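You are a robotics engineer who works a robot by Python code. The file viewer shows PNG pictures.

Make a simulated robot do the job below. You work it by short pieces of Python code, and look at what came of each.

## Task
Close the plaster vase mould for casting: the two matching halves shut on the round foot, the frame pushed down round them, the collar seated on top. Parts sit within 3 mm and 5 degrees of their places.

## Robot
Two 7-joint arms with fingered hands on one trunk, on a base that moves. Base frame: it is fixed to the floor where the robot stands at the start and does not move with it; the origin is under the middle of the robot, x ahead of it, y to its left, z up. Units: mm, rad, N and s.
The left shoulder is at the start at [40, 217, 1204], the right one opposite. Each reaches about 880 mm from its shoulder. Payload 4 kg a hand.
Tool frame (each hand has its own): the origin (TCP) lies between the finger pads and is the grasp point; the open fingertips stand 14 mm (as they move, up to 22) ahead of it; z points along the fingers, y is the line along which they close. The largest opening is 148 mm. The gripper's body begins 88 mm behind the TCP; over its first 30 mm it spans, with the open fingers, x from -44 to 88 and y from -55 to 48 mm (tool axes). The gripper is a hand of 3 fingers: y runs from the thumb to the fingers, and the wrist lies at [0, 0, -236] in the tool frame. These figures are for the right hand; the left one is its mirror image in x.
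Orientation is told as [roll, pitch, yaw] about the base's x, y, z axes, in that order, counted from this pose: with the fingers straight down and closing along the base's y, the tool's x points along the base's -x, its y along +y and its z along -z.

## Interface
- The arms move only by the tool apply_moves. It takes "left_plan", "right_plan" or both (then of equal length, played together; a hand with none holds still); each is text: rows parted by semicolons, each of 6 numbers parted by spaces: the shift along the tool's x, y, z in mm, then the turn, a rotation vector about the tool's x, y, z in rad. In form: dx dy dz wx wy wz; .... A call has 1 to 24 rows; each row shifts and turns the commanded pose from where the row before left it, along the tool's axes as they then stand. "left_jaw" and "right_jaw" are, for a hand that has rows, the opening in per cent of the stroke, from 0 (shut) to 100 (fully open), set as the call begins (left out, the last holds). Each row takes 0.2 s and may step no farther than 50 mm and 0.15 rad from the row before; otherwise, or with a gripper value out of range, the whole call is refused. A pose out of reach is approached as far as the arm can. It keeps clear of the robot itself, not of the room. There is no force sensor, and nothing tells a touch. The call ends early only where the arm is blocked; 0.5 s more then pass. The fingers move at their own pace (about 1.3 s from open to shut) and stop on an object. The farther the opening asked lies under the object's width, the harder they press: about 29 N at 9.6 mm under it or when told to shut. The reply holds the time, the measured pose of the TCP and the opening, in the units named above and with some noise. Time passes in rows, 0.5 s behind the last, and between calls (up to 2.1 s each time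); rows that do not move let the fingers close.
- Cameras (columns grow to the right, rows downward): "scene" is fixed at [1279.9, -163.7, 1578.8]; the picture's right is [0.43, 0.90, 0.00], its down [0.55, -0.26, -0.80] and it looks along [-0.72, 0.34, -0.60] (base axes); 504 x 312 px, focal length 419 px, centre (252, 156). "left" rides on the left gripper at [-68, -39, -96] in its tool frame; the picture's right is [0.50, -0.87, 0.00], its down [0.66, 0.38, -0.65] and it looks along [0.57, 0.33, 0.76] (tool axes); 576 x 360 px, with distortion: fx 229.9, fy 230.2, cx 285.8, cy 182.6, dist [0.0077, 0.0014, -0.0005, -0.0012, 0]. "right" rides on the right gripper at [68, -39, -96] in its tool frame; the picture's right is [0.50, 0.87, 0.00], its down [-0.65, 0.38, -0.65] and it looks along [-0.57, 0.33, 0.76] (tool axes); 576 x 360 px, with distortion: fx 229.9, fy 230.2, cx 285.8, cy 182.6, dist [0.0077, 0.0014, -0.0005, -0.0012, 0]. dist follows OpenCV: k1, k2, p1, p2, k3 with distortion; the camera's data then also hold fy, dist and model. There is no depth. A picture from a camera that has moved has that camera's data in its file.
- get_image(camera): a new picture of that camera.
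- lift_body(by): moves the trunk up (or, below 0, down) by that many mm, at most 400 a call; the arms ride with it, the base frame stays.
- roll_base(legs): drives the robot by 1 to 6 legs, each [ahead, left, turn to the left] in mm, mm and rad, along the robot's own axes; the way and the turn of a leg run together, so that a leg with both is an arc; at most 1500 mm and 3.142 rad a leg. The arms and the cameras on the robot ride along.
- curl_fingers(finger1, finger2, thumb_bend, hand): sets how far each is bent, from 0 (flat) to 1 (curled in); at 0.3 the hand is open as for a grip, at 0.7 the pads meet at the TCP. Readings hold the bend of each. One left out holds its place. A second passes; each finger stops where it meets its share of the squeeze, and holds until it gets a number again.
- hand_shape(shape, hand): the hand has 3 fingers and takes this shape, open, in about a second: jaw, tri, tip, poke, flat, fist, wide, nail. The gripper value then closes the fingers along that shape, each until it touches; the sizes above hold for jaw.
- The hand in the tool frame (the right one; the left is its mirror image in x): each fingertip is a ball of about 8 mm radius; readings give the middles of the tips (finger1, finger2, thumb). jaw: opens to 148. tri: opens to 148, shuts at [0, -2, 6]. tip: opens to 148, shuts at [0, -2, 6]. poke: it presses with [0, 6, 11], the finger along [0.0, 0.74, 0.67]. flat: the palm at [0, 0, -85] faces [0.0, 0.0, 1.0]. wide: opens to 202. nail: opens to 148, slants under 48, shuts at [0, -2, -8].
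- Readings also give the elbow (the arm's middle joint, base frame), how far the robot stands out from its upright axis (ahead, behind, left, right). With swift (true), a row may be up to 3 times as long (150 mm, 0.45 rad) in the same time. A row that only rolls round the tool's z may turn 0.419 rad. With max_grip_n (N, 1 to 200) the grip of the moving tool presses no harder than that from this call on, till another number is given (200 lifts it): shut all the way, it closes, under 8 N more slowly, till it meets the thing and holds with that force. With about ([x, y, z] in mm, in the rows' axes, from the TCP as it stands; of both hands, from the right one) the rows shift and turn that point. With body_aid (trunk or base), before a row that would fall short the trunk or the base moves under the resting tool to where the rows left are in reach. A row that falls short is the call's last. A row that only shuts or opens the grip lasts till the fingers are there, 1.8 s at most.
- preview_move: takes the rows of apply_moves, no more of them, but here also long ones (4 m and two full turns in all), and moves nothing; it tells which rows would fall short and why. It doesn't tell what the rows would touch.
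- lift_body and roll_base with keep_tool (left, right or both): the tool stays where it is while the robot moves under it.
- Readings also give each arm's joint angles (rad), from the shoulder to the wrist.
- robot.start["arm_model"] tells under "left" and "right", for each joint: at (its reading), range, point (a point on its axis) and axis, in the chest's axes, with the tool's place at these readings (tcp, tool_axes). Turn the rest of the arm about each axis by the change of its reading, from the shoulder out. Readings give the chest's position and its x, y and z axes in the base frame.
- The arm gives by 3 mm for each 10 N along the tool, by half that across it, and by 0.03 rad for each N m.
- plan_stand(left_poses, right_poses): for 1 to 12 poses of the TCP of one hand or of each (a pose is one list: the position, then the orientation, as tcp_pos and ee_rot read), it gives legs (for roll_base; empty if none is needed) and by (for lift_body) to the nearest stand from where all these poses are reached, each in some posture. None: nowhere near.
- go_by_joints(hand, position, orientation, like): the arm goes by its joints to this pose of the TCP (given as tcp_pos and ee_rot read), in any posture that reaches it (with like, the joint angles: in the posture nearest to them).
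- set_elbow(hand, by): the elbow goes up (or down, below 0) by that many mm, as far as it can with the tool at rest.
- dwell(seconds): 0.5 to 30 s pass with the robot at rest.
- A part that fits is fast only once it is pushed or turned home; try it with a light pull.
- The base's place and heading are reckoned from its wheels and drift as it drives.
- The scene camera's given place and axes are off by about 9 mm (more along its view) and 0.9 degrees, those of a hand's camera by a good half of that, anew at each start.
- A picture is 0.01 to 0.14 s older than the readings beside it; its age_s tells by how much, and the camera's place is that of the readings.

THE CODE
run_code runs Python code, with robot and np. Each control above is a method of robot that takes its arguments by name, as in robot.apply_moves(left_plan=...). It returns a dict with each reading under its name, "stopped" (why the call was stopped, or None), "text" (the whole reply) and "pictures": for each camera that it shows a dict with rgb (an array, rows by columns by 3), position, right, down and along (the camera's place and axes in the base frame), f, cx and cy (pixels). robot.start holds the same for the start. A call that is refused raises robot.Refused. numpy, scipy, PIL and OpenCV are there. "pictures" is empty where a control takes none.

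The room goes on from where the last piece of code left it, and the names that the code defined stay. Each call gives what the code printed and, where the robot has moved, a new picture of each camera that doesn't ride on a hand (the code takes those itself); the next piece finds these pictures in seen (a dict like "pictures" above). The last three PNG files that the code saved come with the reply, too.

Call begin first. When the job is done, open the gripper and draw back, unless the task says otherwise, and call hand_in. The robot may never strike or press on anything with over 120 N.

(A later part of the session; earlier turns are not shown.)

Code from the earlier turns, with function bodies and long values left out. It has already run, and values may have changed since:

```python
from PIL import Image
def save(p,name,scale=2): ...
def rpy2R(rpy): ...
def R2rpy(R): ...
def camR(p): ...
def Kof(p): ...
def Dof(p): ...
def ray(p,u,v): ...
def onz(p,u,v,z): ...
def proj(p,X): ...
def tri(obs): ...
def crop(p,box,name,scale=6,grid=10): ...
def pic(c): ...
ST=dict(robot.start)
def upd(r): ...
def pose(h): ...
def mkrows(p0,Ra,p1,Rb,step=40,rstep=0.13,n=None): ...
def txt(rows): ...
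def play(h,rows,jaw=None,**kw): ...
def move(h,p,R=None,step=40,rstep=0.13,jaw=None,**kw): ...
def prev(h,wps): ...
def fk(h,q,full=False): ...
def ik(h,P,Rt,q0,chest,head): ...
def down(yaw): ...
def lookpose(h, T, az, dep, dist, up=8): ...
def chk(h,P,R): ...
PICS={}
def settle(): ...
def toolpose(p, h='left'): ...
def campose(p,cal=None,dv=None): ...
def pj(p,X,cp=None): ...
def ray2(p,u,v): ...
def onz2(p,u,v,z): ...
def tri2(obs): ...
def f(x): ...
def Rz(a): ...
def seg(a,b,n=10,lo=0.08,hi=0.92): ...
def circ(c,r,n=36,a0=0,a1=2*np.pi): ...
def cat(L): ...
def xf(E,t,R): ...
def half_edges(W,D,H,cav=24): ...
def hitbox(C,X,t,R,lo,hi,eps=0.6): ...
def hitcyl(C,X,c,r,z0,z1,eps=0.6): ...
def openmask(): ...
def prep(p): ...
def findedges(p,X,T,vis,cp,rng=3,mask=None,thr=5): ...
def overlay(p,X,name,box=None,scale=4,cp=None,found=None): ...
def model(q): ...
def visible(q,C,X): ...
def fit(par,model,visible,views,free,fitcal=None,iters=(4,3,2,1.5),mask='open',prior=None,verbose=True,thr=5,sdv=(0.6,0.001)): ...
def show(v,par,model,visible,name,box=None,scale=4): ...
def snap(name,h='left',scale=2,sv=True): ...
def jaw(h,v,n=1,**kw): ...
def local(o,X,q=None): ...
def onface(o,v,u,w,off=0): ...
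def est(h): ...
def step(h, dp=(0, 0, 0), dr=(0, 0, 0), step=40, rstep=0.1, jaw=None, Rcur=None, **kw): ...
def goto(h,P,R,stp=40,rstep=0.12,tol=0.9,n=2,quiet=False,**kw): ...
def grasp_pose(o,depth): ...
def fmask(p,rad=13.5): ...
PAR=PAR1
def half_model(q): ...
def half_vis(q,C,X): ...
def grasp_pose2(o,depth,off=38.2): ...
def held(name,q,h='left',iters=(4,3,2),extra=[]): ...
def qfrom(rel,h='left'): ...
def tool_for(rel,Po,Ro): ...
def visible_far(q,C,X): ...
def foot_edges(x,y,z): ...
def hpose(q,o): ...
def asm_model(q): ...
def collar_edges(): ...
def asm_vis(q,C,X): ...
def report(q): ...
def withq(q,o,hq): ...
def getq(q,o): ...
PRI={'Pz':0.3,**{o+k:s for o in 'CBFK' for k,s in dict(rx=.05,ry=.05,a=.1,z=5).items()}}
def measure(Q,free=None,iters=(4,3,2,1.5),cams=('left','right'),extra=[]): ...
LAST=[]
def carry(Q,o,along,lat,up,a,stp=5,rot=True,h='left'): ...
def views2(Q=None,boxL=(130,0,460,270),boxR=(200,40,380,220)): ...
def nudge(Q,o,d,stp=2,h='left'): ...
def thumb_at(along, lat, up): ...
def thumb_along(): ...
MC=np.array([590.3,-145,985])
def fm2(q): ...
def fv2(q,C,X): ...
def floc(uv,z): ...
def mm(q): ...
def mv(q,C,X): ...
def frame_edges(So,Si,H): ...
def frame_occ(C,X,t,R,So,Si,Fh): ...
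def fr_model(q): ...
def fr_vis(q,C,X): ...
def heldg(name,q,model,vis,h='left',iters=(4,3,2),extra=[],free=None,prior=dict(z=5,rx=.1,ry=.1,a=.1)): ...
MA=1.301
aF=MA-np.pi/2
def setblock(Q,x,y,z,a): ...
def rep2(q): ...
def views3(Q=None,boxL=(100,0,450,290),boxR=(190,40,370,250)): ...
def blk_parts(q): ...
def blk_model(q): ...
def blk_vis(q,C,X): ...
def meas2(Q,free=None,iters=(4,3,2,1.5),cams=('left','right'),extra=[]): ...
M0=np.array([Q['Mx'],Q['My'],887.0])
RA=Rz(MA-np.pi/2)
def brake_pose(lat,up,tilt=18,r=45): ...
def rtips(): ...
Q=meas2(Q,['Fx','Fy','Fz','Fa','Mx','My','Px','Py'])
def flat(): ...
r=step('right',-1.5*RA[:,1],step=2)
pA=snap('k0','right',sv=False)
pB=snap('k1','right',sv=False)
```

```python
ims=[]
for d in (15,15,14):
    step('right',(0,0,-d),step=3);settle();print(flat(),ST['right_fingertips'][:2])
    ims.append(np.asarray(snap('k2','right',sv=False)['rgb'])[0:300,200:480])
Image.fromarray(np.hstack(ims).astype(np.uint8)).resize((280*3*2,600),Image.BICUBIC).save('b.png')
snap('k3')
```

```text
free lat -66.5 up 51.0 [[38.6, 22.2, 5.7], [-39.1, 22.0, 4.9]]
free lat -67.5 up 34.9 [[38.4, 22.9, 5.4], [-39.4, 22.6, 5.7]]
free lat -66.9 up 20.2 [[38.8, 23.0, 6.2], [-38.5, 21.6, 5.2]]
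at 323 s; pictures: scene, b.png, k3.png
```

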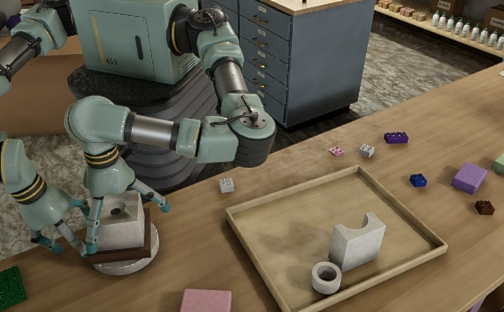

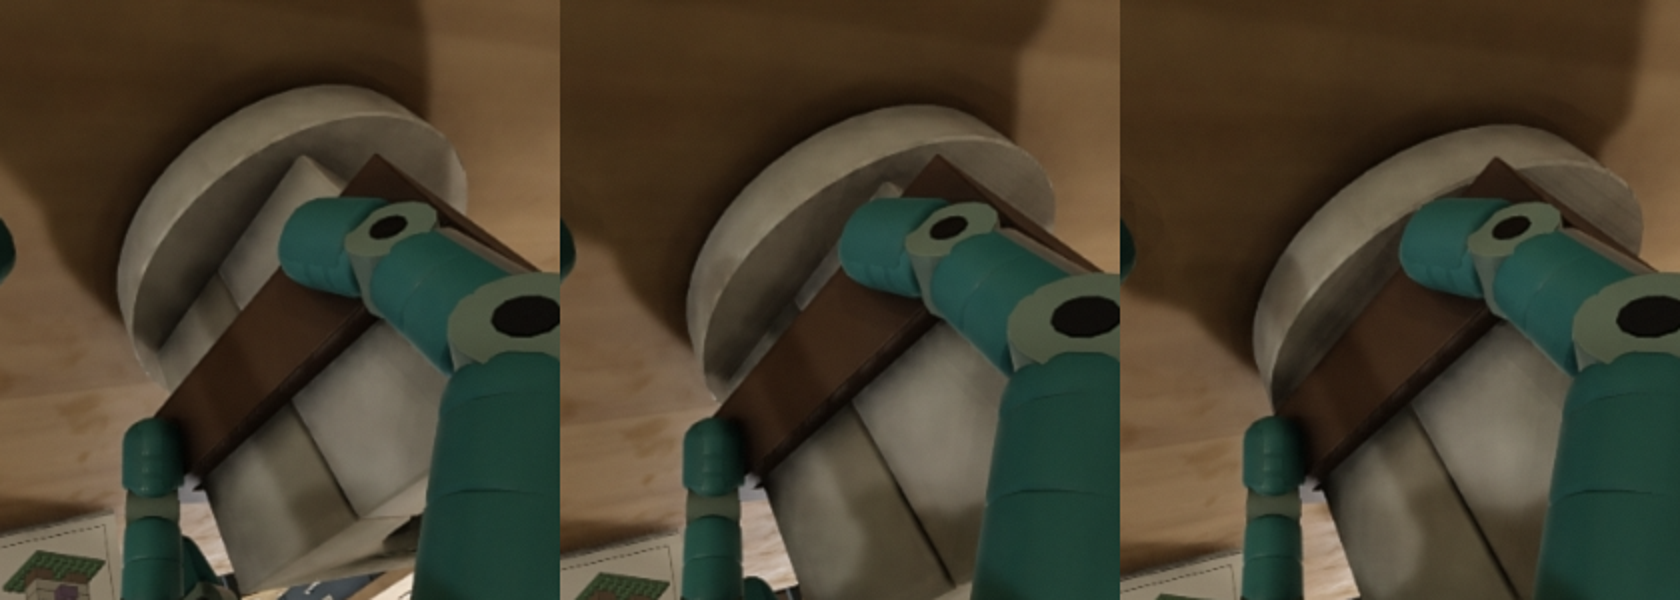

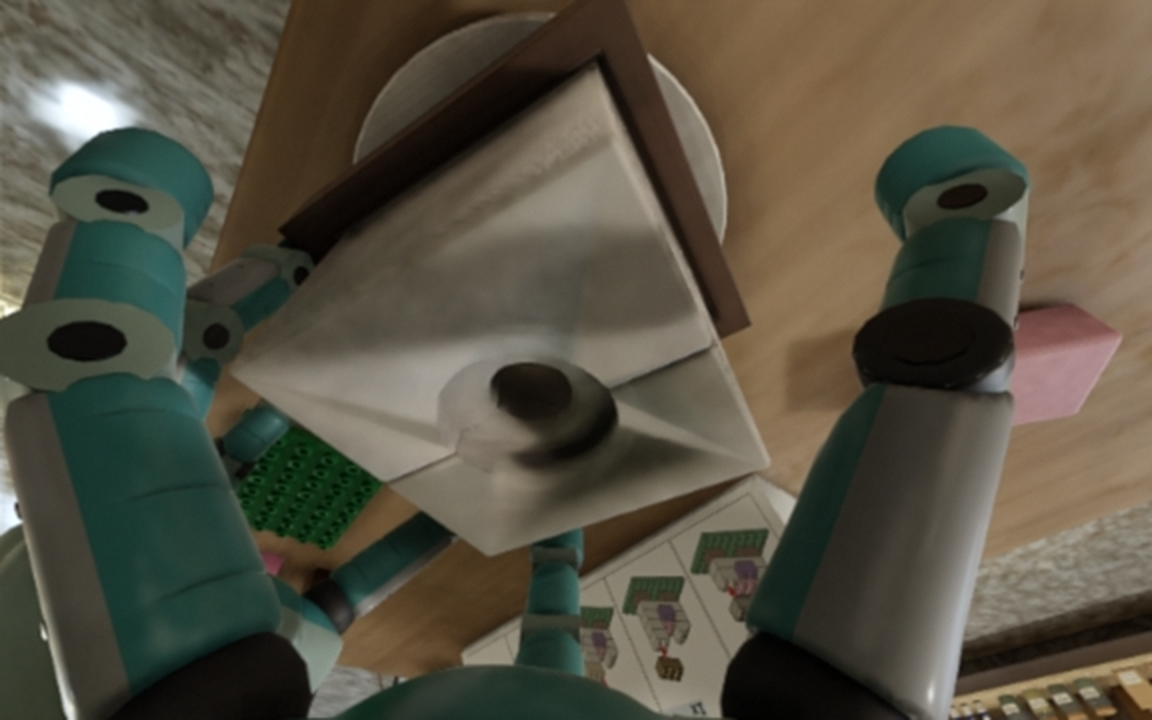

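```python
ims=[]
for d in (5,3):
    step('right',(0,0,-d),step=1.5);settle();print(flat(),ST['right_fingertips'][:2])
    ims.append(np.asarray(snap('k2','right',sv=False)['rgb'])[0:300,200:480])
step('right',-6*RA[:,1],step=2);step('right',-30*RA[:,1],step=10);settle()
ims.append(np.asarray(snap('k2','right',sv=False)['rgb'])[0:300,200:480])
Image.fromarray(np.hstack(ims).astype(np.uint8)).resize((280*3*2,600),Image.BICUBIC).save('c.png')
step('left',(0,0,100),step=15)
step('right',-30*RA[:,1]+[0,0,60],step=20)
jaw('right',100)
P,R=lookpose('right',(590,-145,925),75,14,300,up=10);chk('right',P,R);print(np.array(ST['right_fingertips'])@R.T+P)
```

```text
free lat -66.3 up 14.8 [[38.8, 23.0, 6.2], [-38.5, 21.6, 5.2]]
free lat -66.7 up 13.0 [[38.8, 23.0, 6.2], [-38.6, 23.3, 5.6]]
right w 147.2 bend [0.3, 0.3, 0.3] tips [[70.4, 40.8, 5.6], [-71.1, 40.4, 6.2], [-0.1, -81.6, 6.0]]
P [ 548. -307.  985.] rpy [ 0.47 -0.66  0.62] q [ 1.37  0.2  -1.29  0.9  -1.68  1.85  0.07] err 0.0 elbow [ 234. -401. 1143.]
[[ 473.658 -312.527  952.264]
 [ 564.619 -247.302 1038.835]
 [ 610.17  -348.809  951.964]]
at 334 s; pictures: scene, c.png
```

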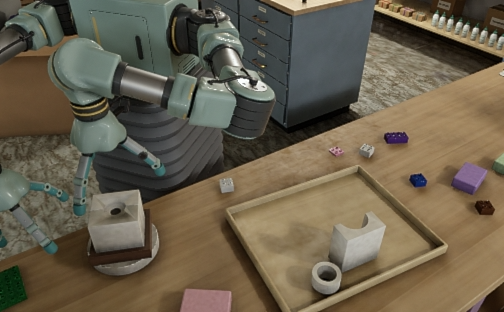

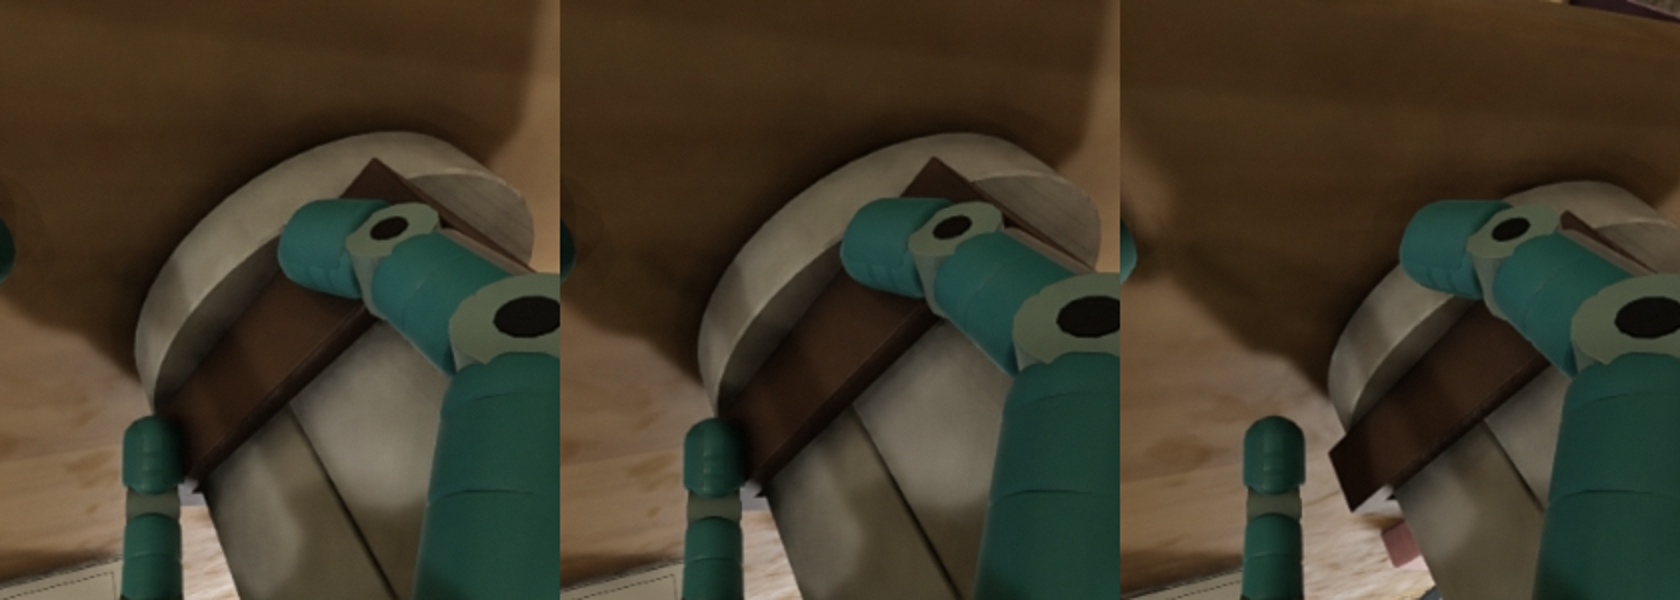

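```python
P,R=lookpose('right',(590,-145,930),75,16,315,up=10)
move('right',P,R,step=20,rstep=0.08);settle()
p=snap('t3','right',sv=False);p['mask']=fmask(p)
r=upd(robot.hand_shape(shape='jaw',hand='left'));jaw('left',100)
vs=['t3']
for i,(az,dep,dist) in enumerate(((255,45,250),(165,48,250),(80,75,220))):
    P,R=lookpose('left',MC-[0,0,45],az,dep,dist+20,up=12)
    tp=np.array(ST['left_fingertips'])@R.T+P;print(P.round(),tp[:,2].round())
    if i>0:move('left',(pose('left')[0]+P)/2+[0,0,25],down(np.radians(az+45-150)))
    move('left',P,R);settle();print(ST['left_elbow']);p=snap('t%d'%i,sv=False);p['mask']=fmask(p);vs.append('t%d'%i)
Q.update(Fz=887,Fx=Q['Mx'],Fy=Q['My'],Frx=0,Fry=0,Fa=aF)
Q,_,dv=fit(Q,blk_model,blk_vis,vs,list(Q),iters=(3,2,1.5),prior=PRI,thr=3.5);rep2(Q);print(dv[:,:3])
crop(PICS['t3'],(190,30,370,220),'a.png',6,0)
Image.fromarray(np.hstack([np.asarray(PICS[n]['rgb'])[20:250,170:390] for n in ('t0','t1')]).astype(np.uint8)).resize((440*4,230*4),Image.BICUBIC).save('b.png')
crop(PICS['t2'],(170,30,400,250),'c.png',5,0)
```

```text
right at [ 542.9 -320.6 1000.7] rpy [0.442, -0.641, 0.633] err [-2.1 -1.8  0.7] rot err 0.007 w 147.2
left w 147.8 bend [0.3, 0.3, 0.29] tips [[-71.2, 41.0, 6.3], [71.8, 40.7, 6.6], [-0.1, -82.0, 6.7]]
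[ 614.  -58. 1060.] [1043. 1077. 1043.]
left at [ 614.6  -57.4 1060.9] rpy [0.146, 0.251, 1.846] err [0.6 0.6 0.4] rot err 0.008 w 147.8
[684.5, 268.1, 1194.2]
[ 671. -167. 1065.] [1050. 1077. 1049.]
left at [ 641.7 -114.5 1087. ] rpy [0.002, -0.007, 1.05] err [-1.1 -2.3 -0.1] rot err 0.008 w 147.8
left at [ 670.5 -166.1 1065.1] rpy [0.116, 0.202, 0.271] err [-0.6  1.   0.1] rot err 0.004 w 147.8
[678.0, 101.9, 1268.0]
[ 588. -155. 1060.] [1064. 1034. 1064.]
left at [ 629.2 -160.8 1088. ] rpy [0.001, -0.005, -0.44] err [-0.1 -0.4  0.2] rot err 0.006 w 147.8
left at [ 590.  -156.2 1062.5] rpy [-0.127, -0.209, -1.209] err [ 1.8 -1.3  2. ] rot err 0.005 w 147.8
[690.2, 165.9, 1263.8]
n [153, 165, 154, 132] rms px 0.34
{'Px': (590.4, 0.3), 'Py': (-144.6, 0.3), 'Pz': (885.7, 0.2), 'Mx': (591.0, 0.3), 'My': (-143.6, 0.3), 'Mz': (887.4, 0.2), 'Ma': (1.302, 0.002), 'Fx': (591.4, 0.4), 'Fy': (-142.9, 0.4), 'Fz': (887.4, 0.3), 'Frx': (0.006, 0.004), 'Fry': (0.006, 0.005), 'Fa': (-0.27, 0.003)}
foot [ 590.4 -144.6  885.7] block [ 591.  -143.6  887.4] a 1.302 block-foot [0.3 1.1 1.6]
  F vs block along/lat/up [0.2 0.8 0. ] yaw deg -0.09 tilt [0.27 0.41]
[[ 0.949  0.359 -0.524]
 [-0.852 -0.469  0.317]
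 [-0.104 -0.351  0.387]
 [ 0.007  0.46  -0.962]]
at 351 s; pictures: scene, a.png, b.png, c.png
```

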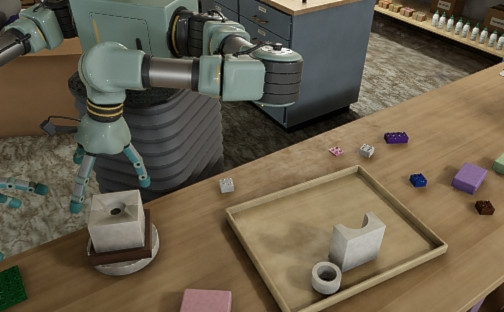

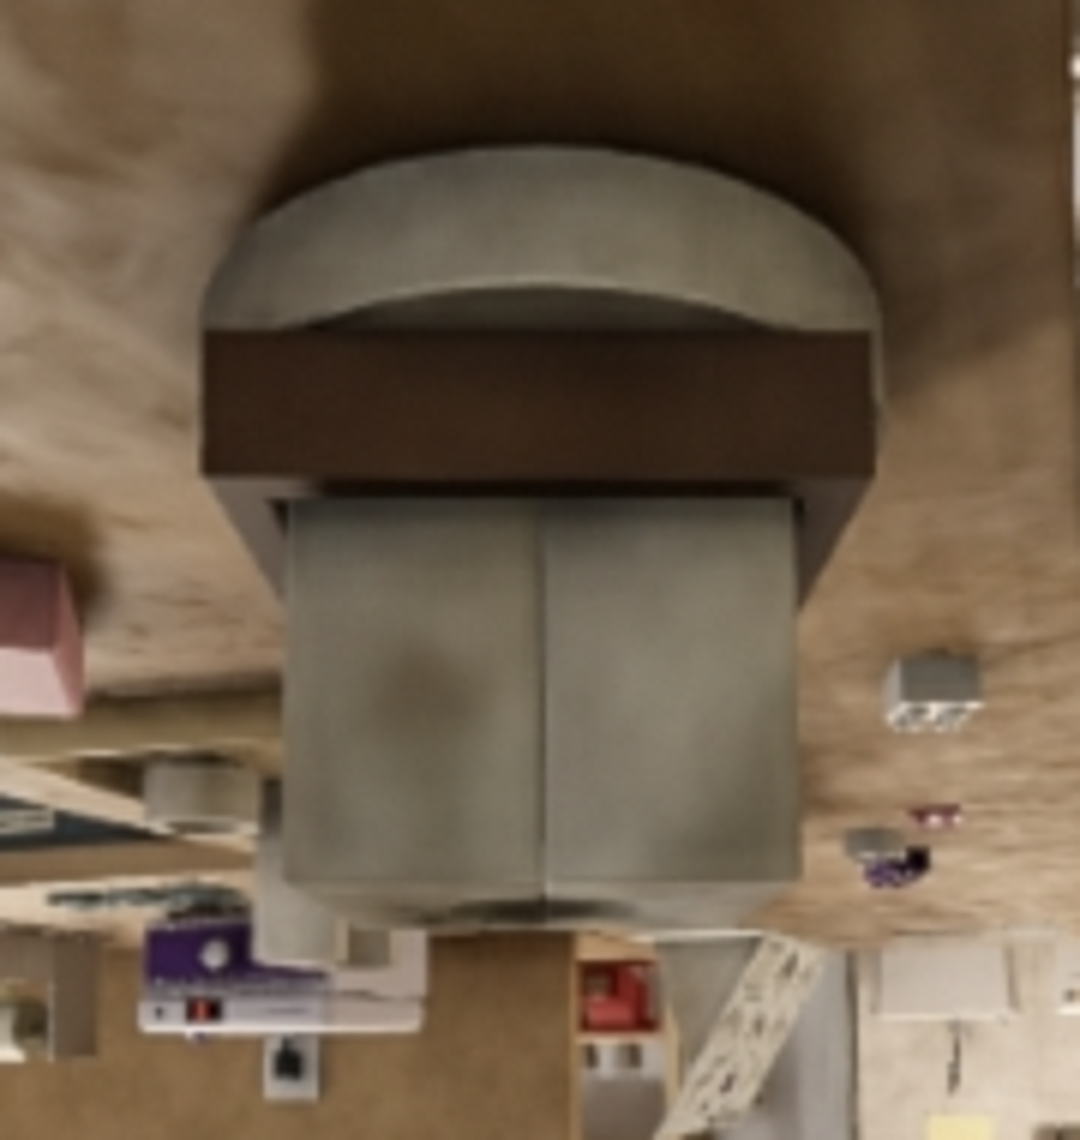

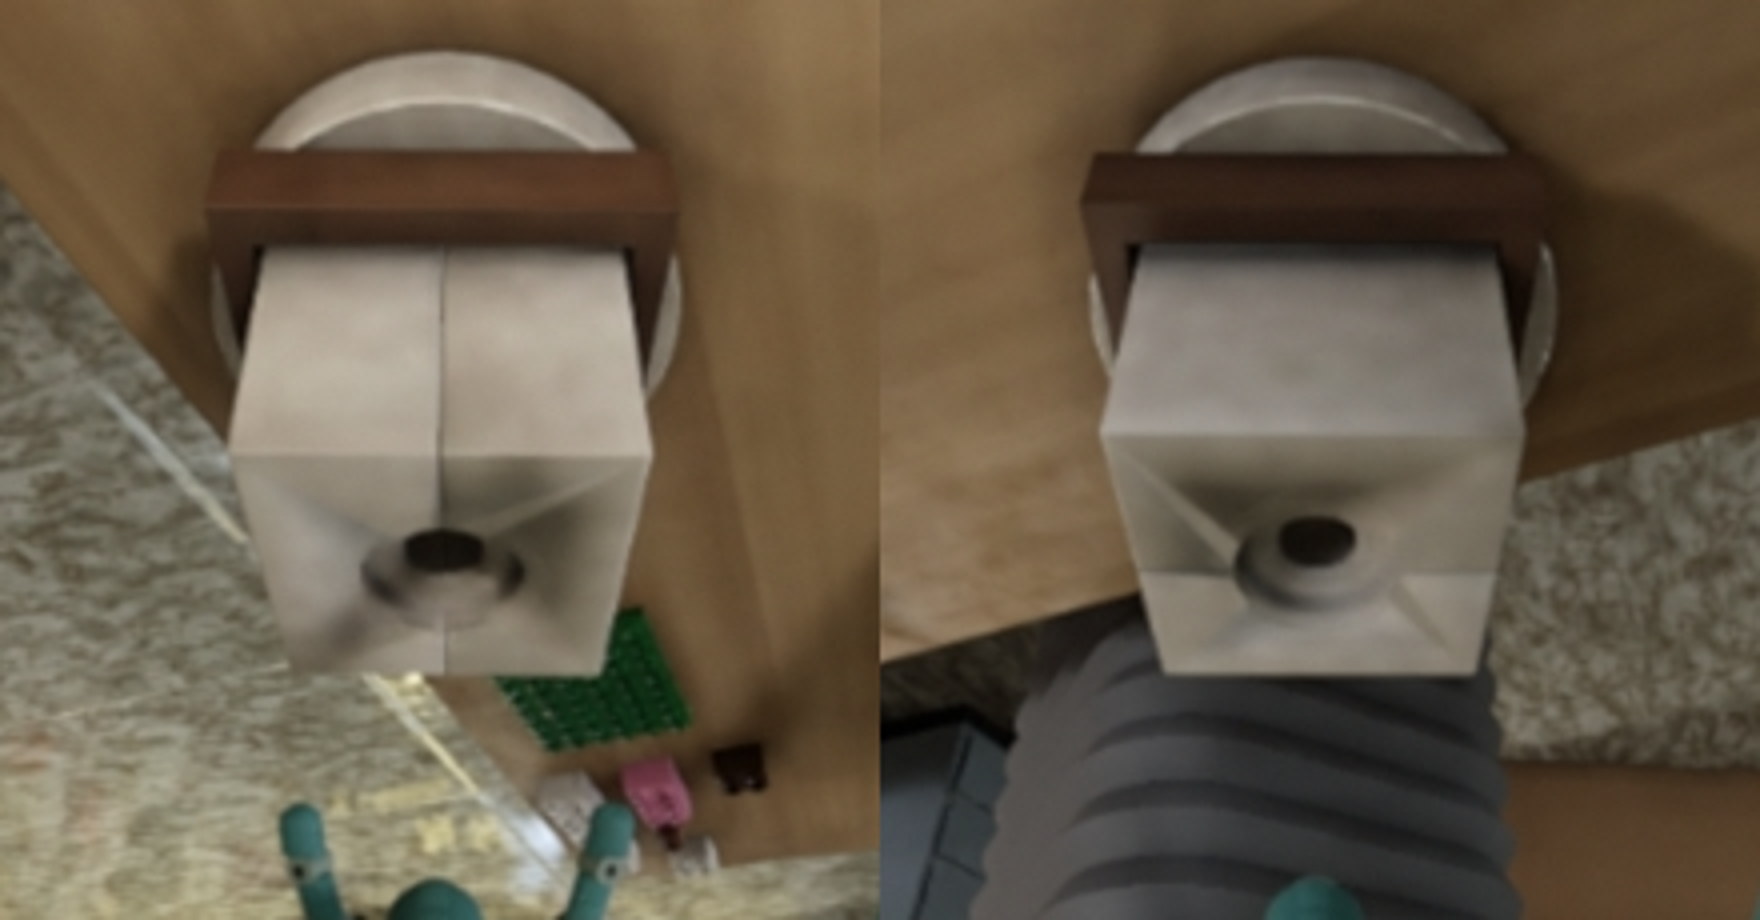

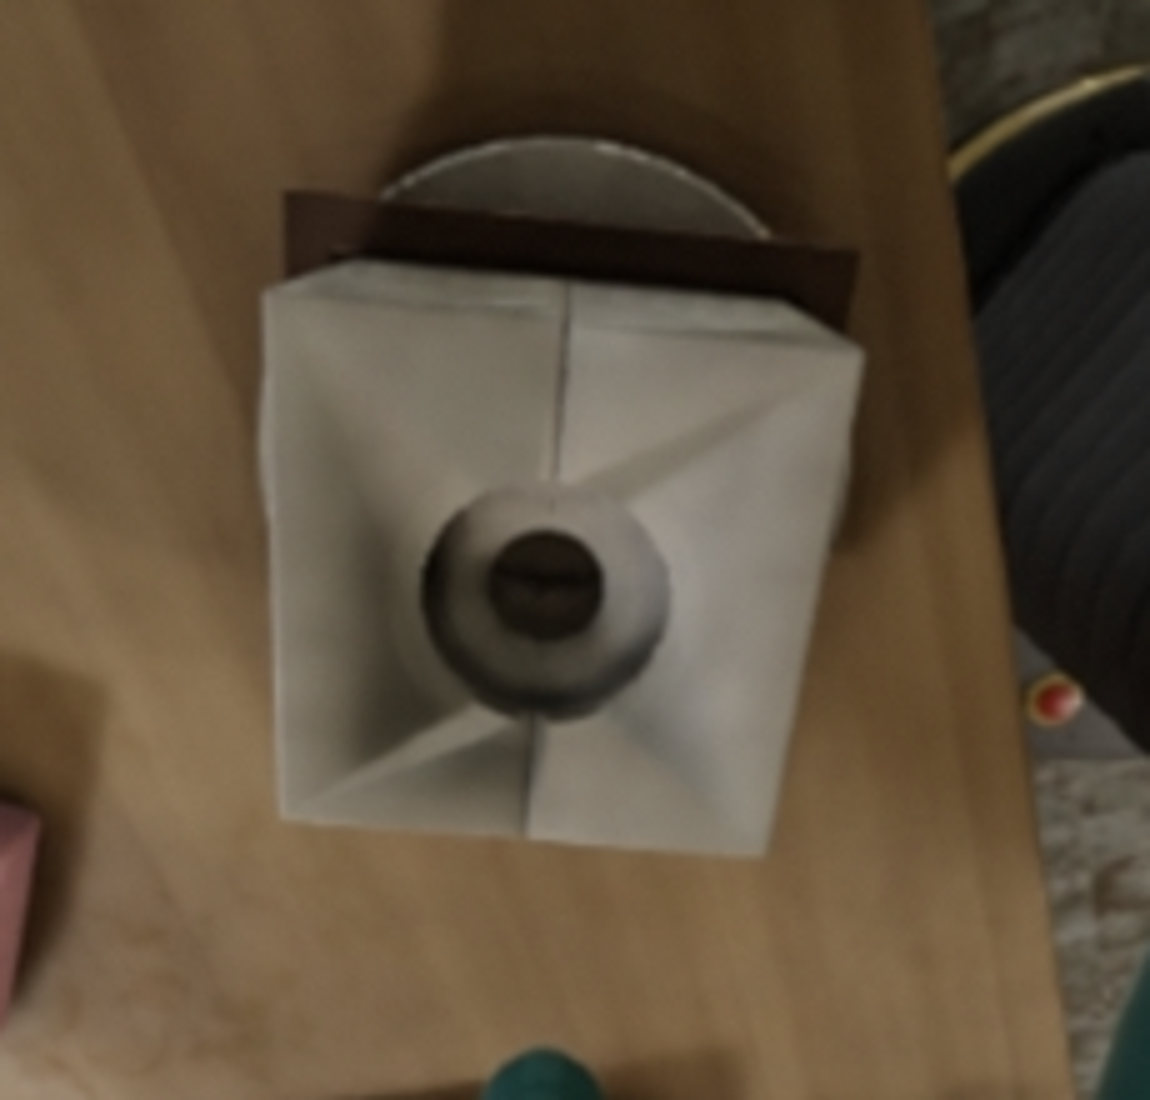

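```python
QF=dict(Q);F0=np.array([Q['Px'],Q['Py'],887.2])
Rp=down(MA-np.pi/2)
def thumb_at2(lat,up):return F0+RA@np.array([0,lat,up],float)-Rp@np.array([0,-82,6.])
def thumb2():
    t,R=est('left');return ((t+R@np.array(ST['left_fingertips'][2])-F0)@RA).round(1)
P=thumb_at2(82,14);print(P,np.array([[-71,41,6],[71,41,6]])@Rp.T+P)
move('left',(600,-120,1080),down(-0.7))
move('left',(P[0],P[1],1060),Rp)
goto('left',P+[0,0,40],Rp,stp=25,n=0)
goto('left',P,Rp,stp=12,n=1);print(thumb2())
step('left',-9*RA[:,1],step=3);settle();print(thumb2())
FM=['Fx','Fy','Mx','My']
Q=meas2(Q,FM,iters=(3,2,1.5));views3(Q,boxL=(330,0,576,300),boxR=(190,30,370,220))
```

```text
[634.107  13.458 907.2  ] [[713.467  34.051 901.2  ]
 [576.604  71.899 901.2  ]]
left at [ 596.9 -119.1 1080.1] rpy [0.006, -0.003, -0.693] err [-3.1  0.9  0.1] rot err 0.010 w 147.8
left at [ 636.3   13.5 1058.9] rpy [-0.005, 0.006, -0.272] err [ 2.2  0.  -1.1] rot err 0.008 w 147.8
left at [634.1  15.2 945.8] err [-0.   1.8 -1.4] rot err [ 0.003 -0.004 -0.005] elbow [ 682.  293. 1207.] q [1.642, 1.175, -1.723, 2.234, -2.171, 1.796, -0.539]
left at [633.7  13.9 907.3] err [-0.4  0.4  0.1] rot err [-0.    -0.004  0.003] elbow [ 681.  288. 1191.] q [1.539, 1.166, -1.742, 2.218, -2.231, 1.703, -0.483]
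[-0.1 82.3 13.4]
[-0.1 74.5 13.6]
foot [ 590.4 -144.6  885.7] block [ 590.6 -144.8  887.4] a 1.302 block-foot [ 0.2 -0.1  1.6]
  F vs block along/lat/up [0.1 1.  0. ] yaw deg -0.09 tilt [0.27 0.41]
  dv [[1.7, -0.9, 1.5], [0.3, 0.7, -0.2]]
at 360 s; pictures: scene, a.png, b.png
```

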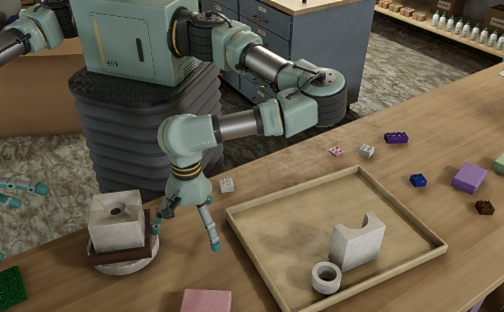

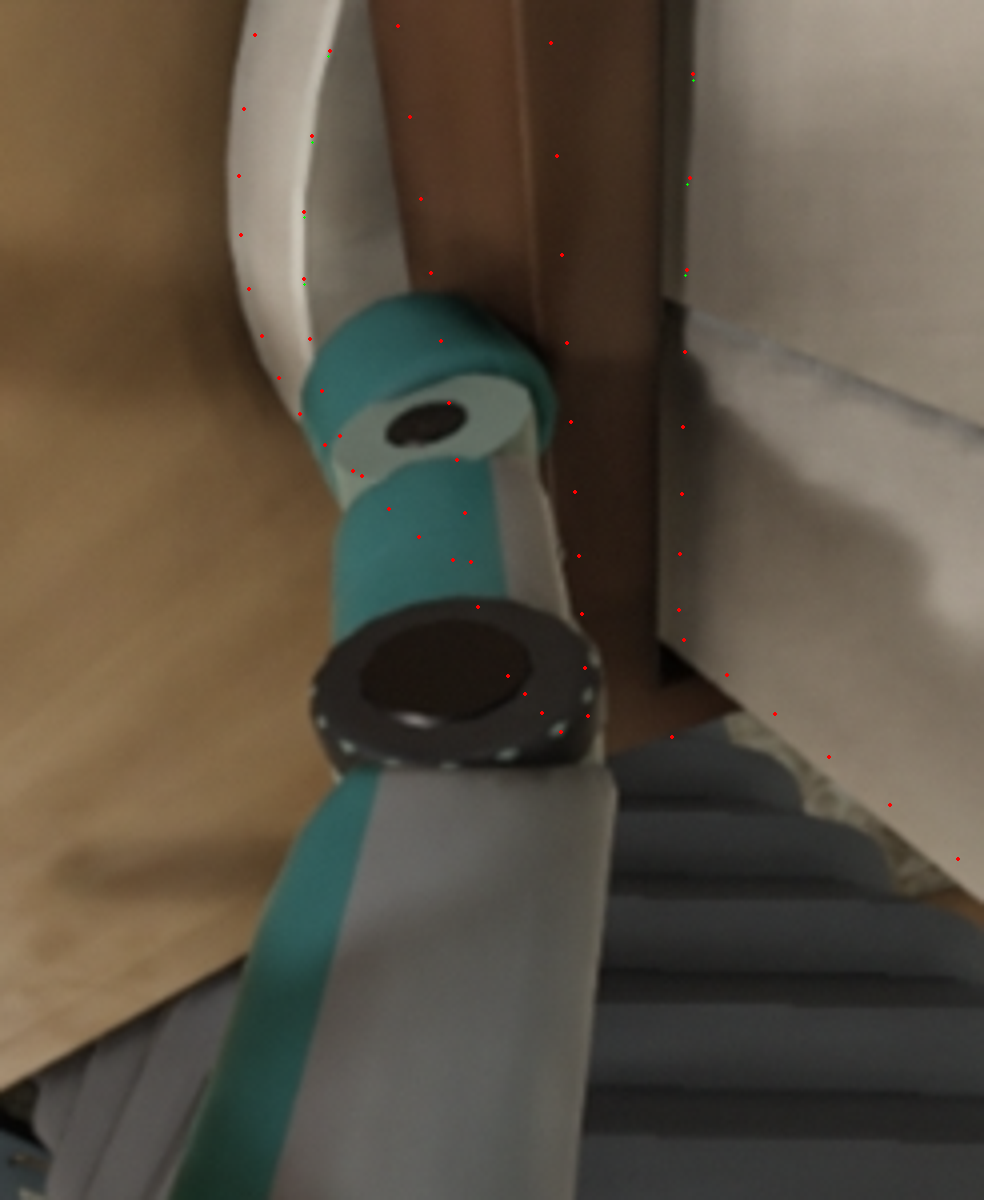

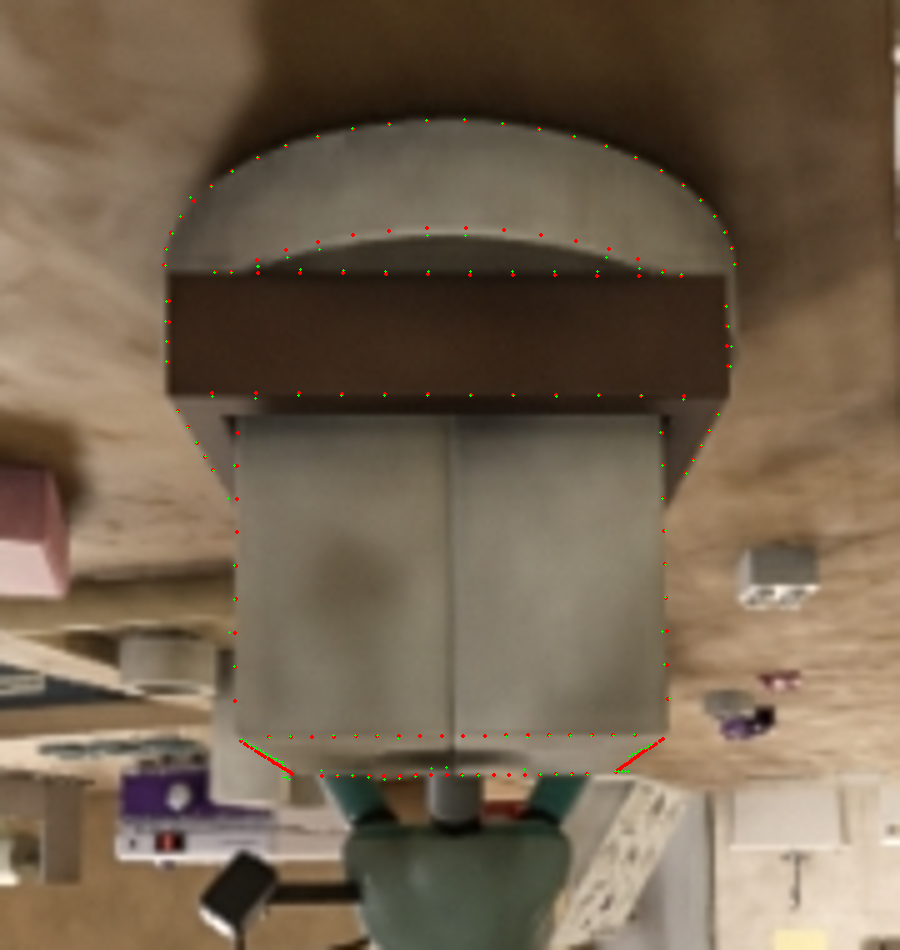

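```python
def edge_track():
    p=snap('e','left',sv=False);g=prep(p).mean(2);out=[]
    for v in range(15,60,4):
        row=g[v-1:v+2].mean(0);gr=np.gradient(row)
        def pk(a,b,s):
            k=a+np.argmax(s*gr[a:b]);w=np.maximum(s*gr[k-2:k+3]-0.3*s*gr[k],0);return (w@np.arange(k-2,k+3))/w.sum()
        pred=lambda lat,z:np.interp(v,*pj(p,np.array([F0+RA@np.array([a,lat(a),z]) for a in np.linspace(45,-45,31)]))[:,::-1].T)
        u0=int(pred(lambda a:np.sqrt(75**2-a*a),-24.5));u1=int(pred(lambda a:61,0))
        ud=pk(u0-7,u0+7,1);uf=pk(u1-8,u1+8,-1)
        Xd=(onz2(p,ud,v,862.7)-F0)@RA;Xf=(onz2(p,uf,v,887.2)-F0)@RA
        out.append((np.hypot(*Xd[:2])-75,Xf[1]-60.15))
    o=np.median(out,0);print('rim err %.2f frame lat %.2f -> frame vs foot %.2f'%(o[0],o[1],o[1]-o[0]),'thumb',thumb2());return o[1]-o[0]
e0=edge_track()
for d in (3,1.5,1.2,1.0):
    step('left',-d*RA[:,1],step=1);settle();e=edge_track()
    if e0-e>1.3:break
crop(PICS['e'],(330,0,576,200),'a.png',4)
```

```text
rim err 1.76 frame lat 4.22 -> frame vs foot 2.46 thumb [-0.1 74.5 13.6]
rim err 1.05 frame lat 2.96 -> frame vs foot 1.91 thumb [ 0.6 70.6 13.7]
rim err 0.58 frame lat 1.73 -> frame vs foot 1.15 thumb [ 0.7 69.2 12.5]
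at 363 s; pictures: scene, a.png
```

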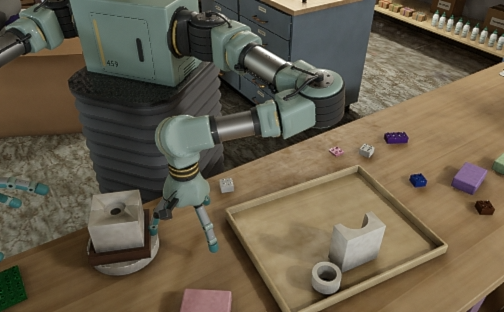

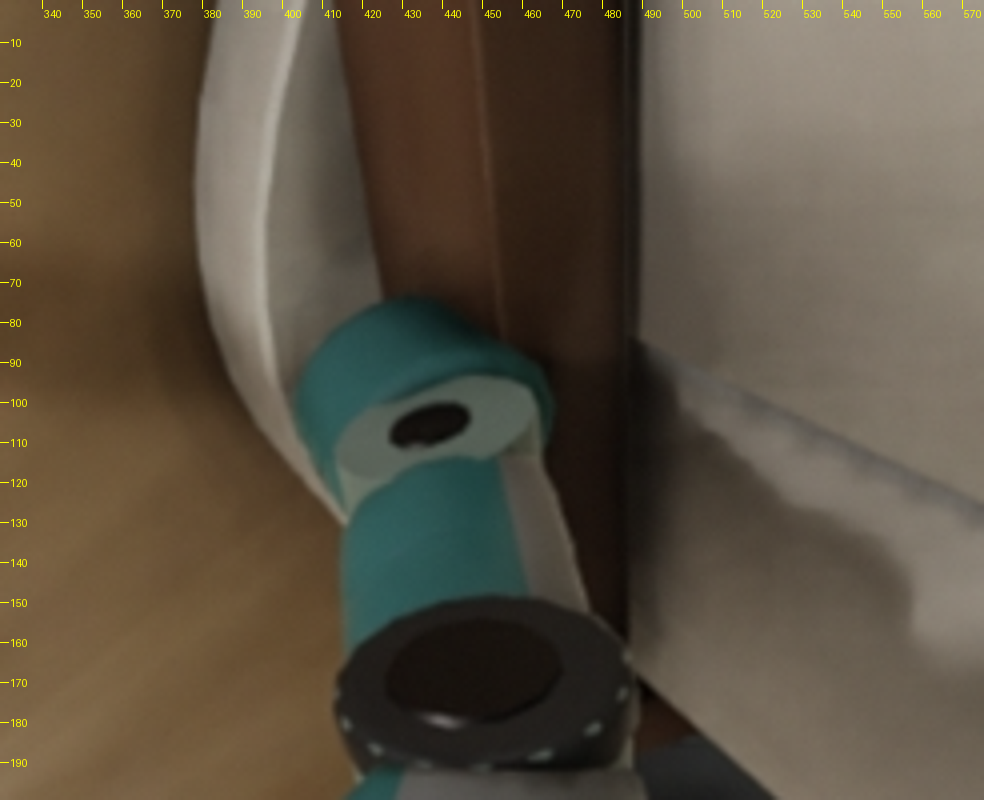

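```python
for i in range(4):
    step('left',-0.8*RA[:,1],step=1);settle();e=edge_track()
    if e<0.5:break
step('left',15*RA[:,1],step=4);settle()
step('left',(0,0,150),step=25)
vs=[]
for i,(az,dep,dist) in enumerate(((165,55,240),(80,75,220))):
    P,R=lookpose('left',MC-[0,0,45],az,dep,dist+20,up=12)
    move('left',(pose('left')[0]+P)/2+[0,0,25],down(np.radians((0,-30)[i])))
    move('left',P,R);settle();p=snap('u%d'%i,sv=False);p['mask']=fmask(p);vs.append('u%d'%i)
p=snap('u3','right',sv=False);p['mask']=fmask(p);vs.append('u3')
Q=dict(QF);Q['Fy']-=1.5;Q['My']-=0.5
Q,_,dv=fit(Q,blk_model,blk_vis,vs,list(Q),iters=(3,2,1.5),prior=PRI,thr=3.5);rep2(Q);print(dv[:,:3])
show('u0',Q,blk_model,blk_vis,'a.png',(170,20,400,250),5);show('u1',Q,blk_model,blk_vis,'b.png',(170,30,400,250),5)
```

```text
rim err 0.89 frame lat 0.81 -> frame vs foot -0.08 thumb [ 0.1 67.8 13.4]
left at [ 644.9  -74.8 1088.2] rpy [0.005, 0.004, 0.005] err [ 2.8 -0.6  1.5] rot err 0.008 w 147.9
left at [ 649.2 -163.3 1065.5] rpy [0.051, 0.091, 0.254] err [-1.  -1.8 -0.6] rot err 0.010 w 147.9
left at [ 616.9 -156.4 1087.5] rpy [0.0, -0.003, -0.525] err [-1.6  2.9 -0.2] rot err 0.003 w 147.9
left at [ 588.2 -156.6 1061.2] rpy [-0.126, -0.209, -1.215] err [ 0.  -1.7  0.7] rot err 0.007 w 147.9
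n [159, 131, 152] rms px 0.32
{'Px': (590.1, 0.4), 'Py': (-145.2, 0.4), 'Pz': (885.8, 0.3), 'Mx': (590.2, 0.4), 'My': (-145.2, 0.4), 'Mz': (887.0, 0.3), 'Ma': (1.303, 0.002), 'Fx': (590.8, 0.4), 'Fy': (-145.9, 0.4), 'Fz': (887.3, 0.5), 'Frx': (0.012, 0.007), 'Fry': (-0.004, 0.005), 'Fa': (-0.275, 0.003)}
foot [ 590.1 -145.2  885.8] block [ 590.2 -145.2  887. ] a 1.303 block-foot [ 0.1 -0.1  1.3]
  F vs block along/lat/up [ 0.7 -0.5  0.2] yaw deg -0.41 tilt [ 0.73 -0.05]
[[-0.257 -0.302 -0.226]
 [-0.178 -0.701  0.062]
 [ 0.436  1.005  0.478]]
at 375 s; pictures: scene, a.png, b.png
```

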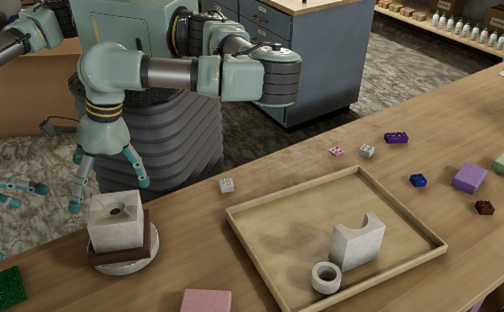

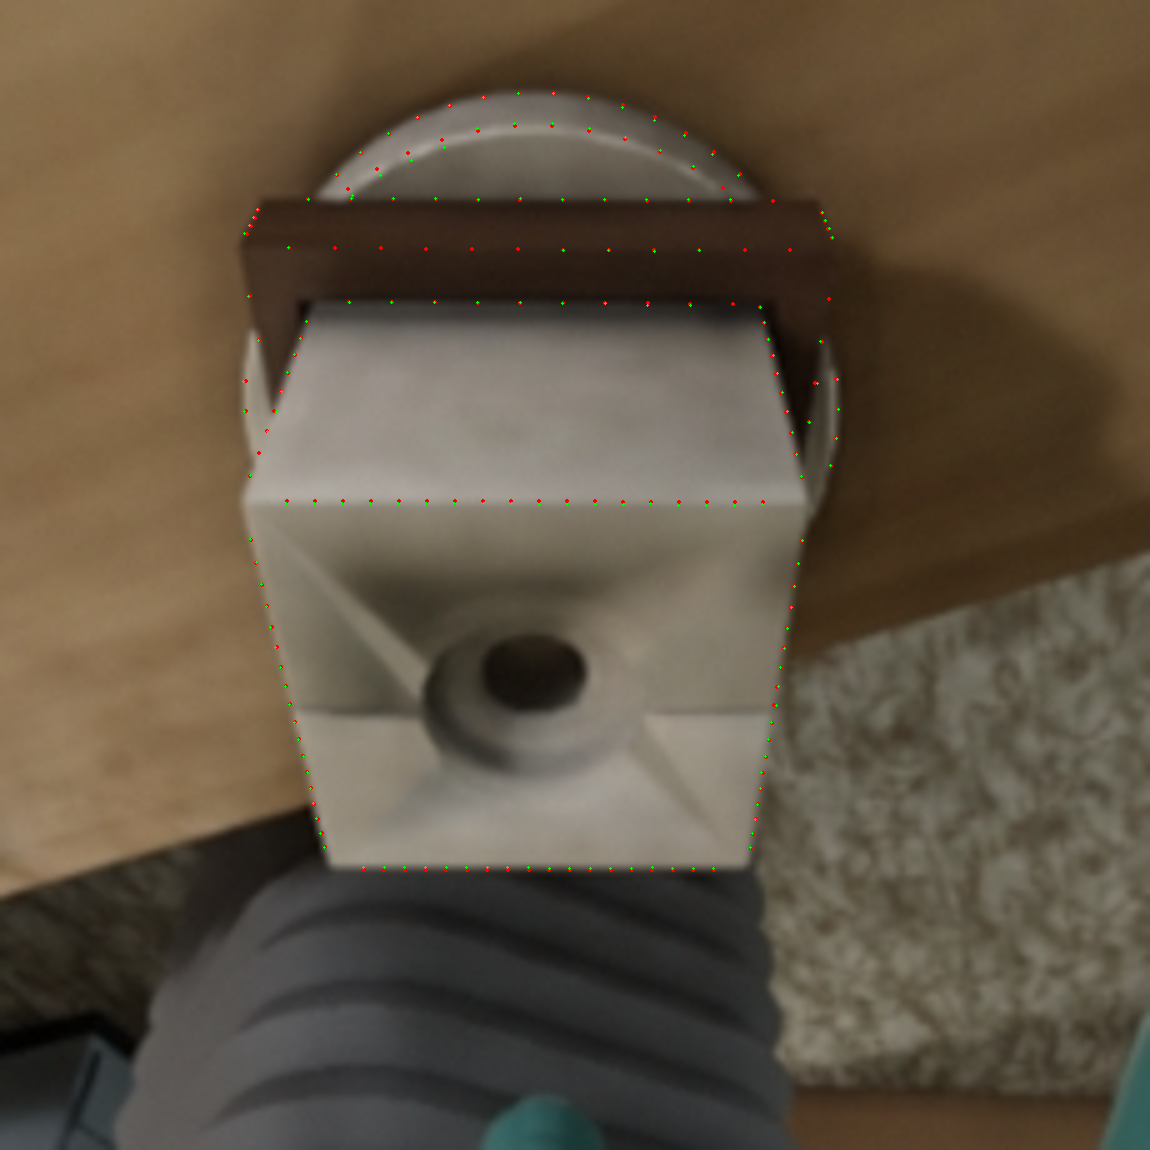

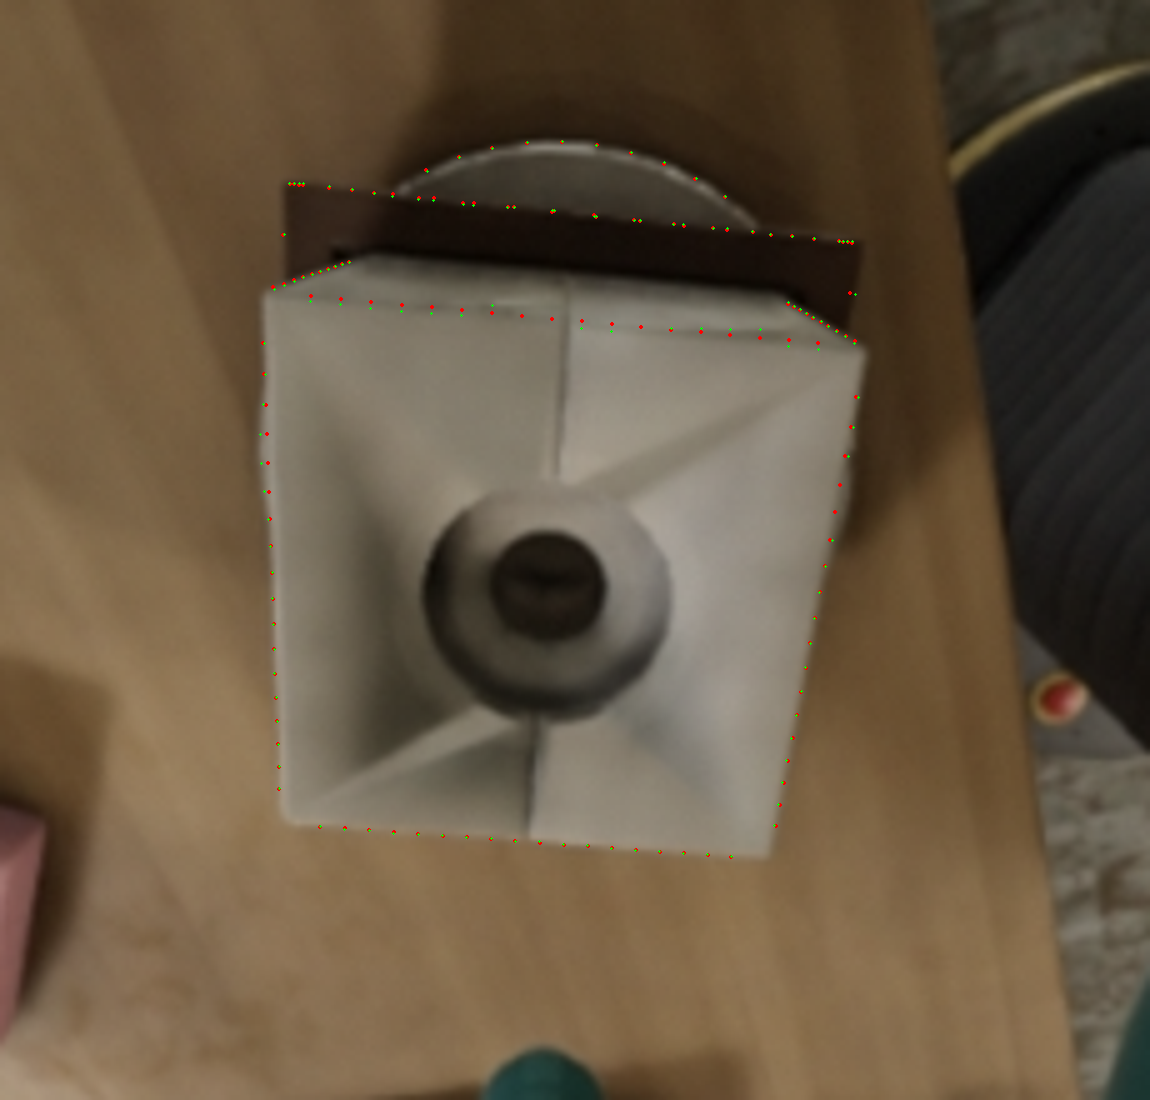

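```python
QM=dict(Q)
KP=np.array([PAR['Kx'],PAR['Ky'],PAR['Kz']])
Rk=down(np.radians(30))
move('left',(700,30,1070),down(np.radians(-10)))
move('left',(KP[0],KP[1]-10,1040),Rk,jaw=52)
goto('left',KP+[0,0,95],Rk,stp=20,n=0)
p=snap('K1');p['mask']=fmask(p)
print(ST['left_fingertips'])
print('tray corner',tri2([(PICS['v6'],156.5,51),(PICS['v7'],198,90),(PICS['fr1'],308,250)]))
crop(PICS['v6'],(140,30,280,200),'a.png',6)
```

```text
left at [ 700.2   32.3 1071.6] rpy [0.002, -0.004, -0.169] err [0.2 2.3 1.6] rot err 0.007 w 147.9
left at [ 870.9  186.2 1039.7] rpy [-0.002, 0.003, 0.516] err [ 0.2 -4.7 -0.3] rot err 0.008 w 74.9
left at [872.  203.  994.6] err [ 1.3  2.1 -0. ] rot err [ 0.007 -0.001  0.009] elbow [ 644.  373. 1219.] q [1.808, 1.419, -1.754, 1.374, -2.21, 1.991, -0.935]
[[-39.9, 22.6, 4.8], [39.9, 22.5, 6.1], [0.8, -47.5, 5.5]]
tray corner (array([911.7,  98.2, 879.7]), [[0.1, 2.8], [0.6, -2.6], [-0.5, 1.2]])
at 380 s; pictures: scene, K1.png, a.png
```

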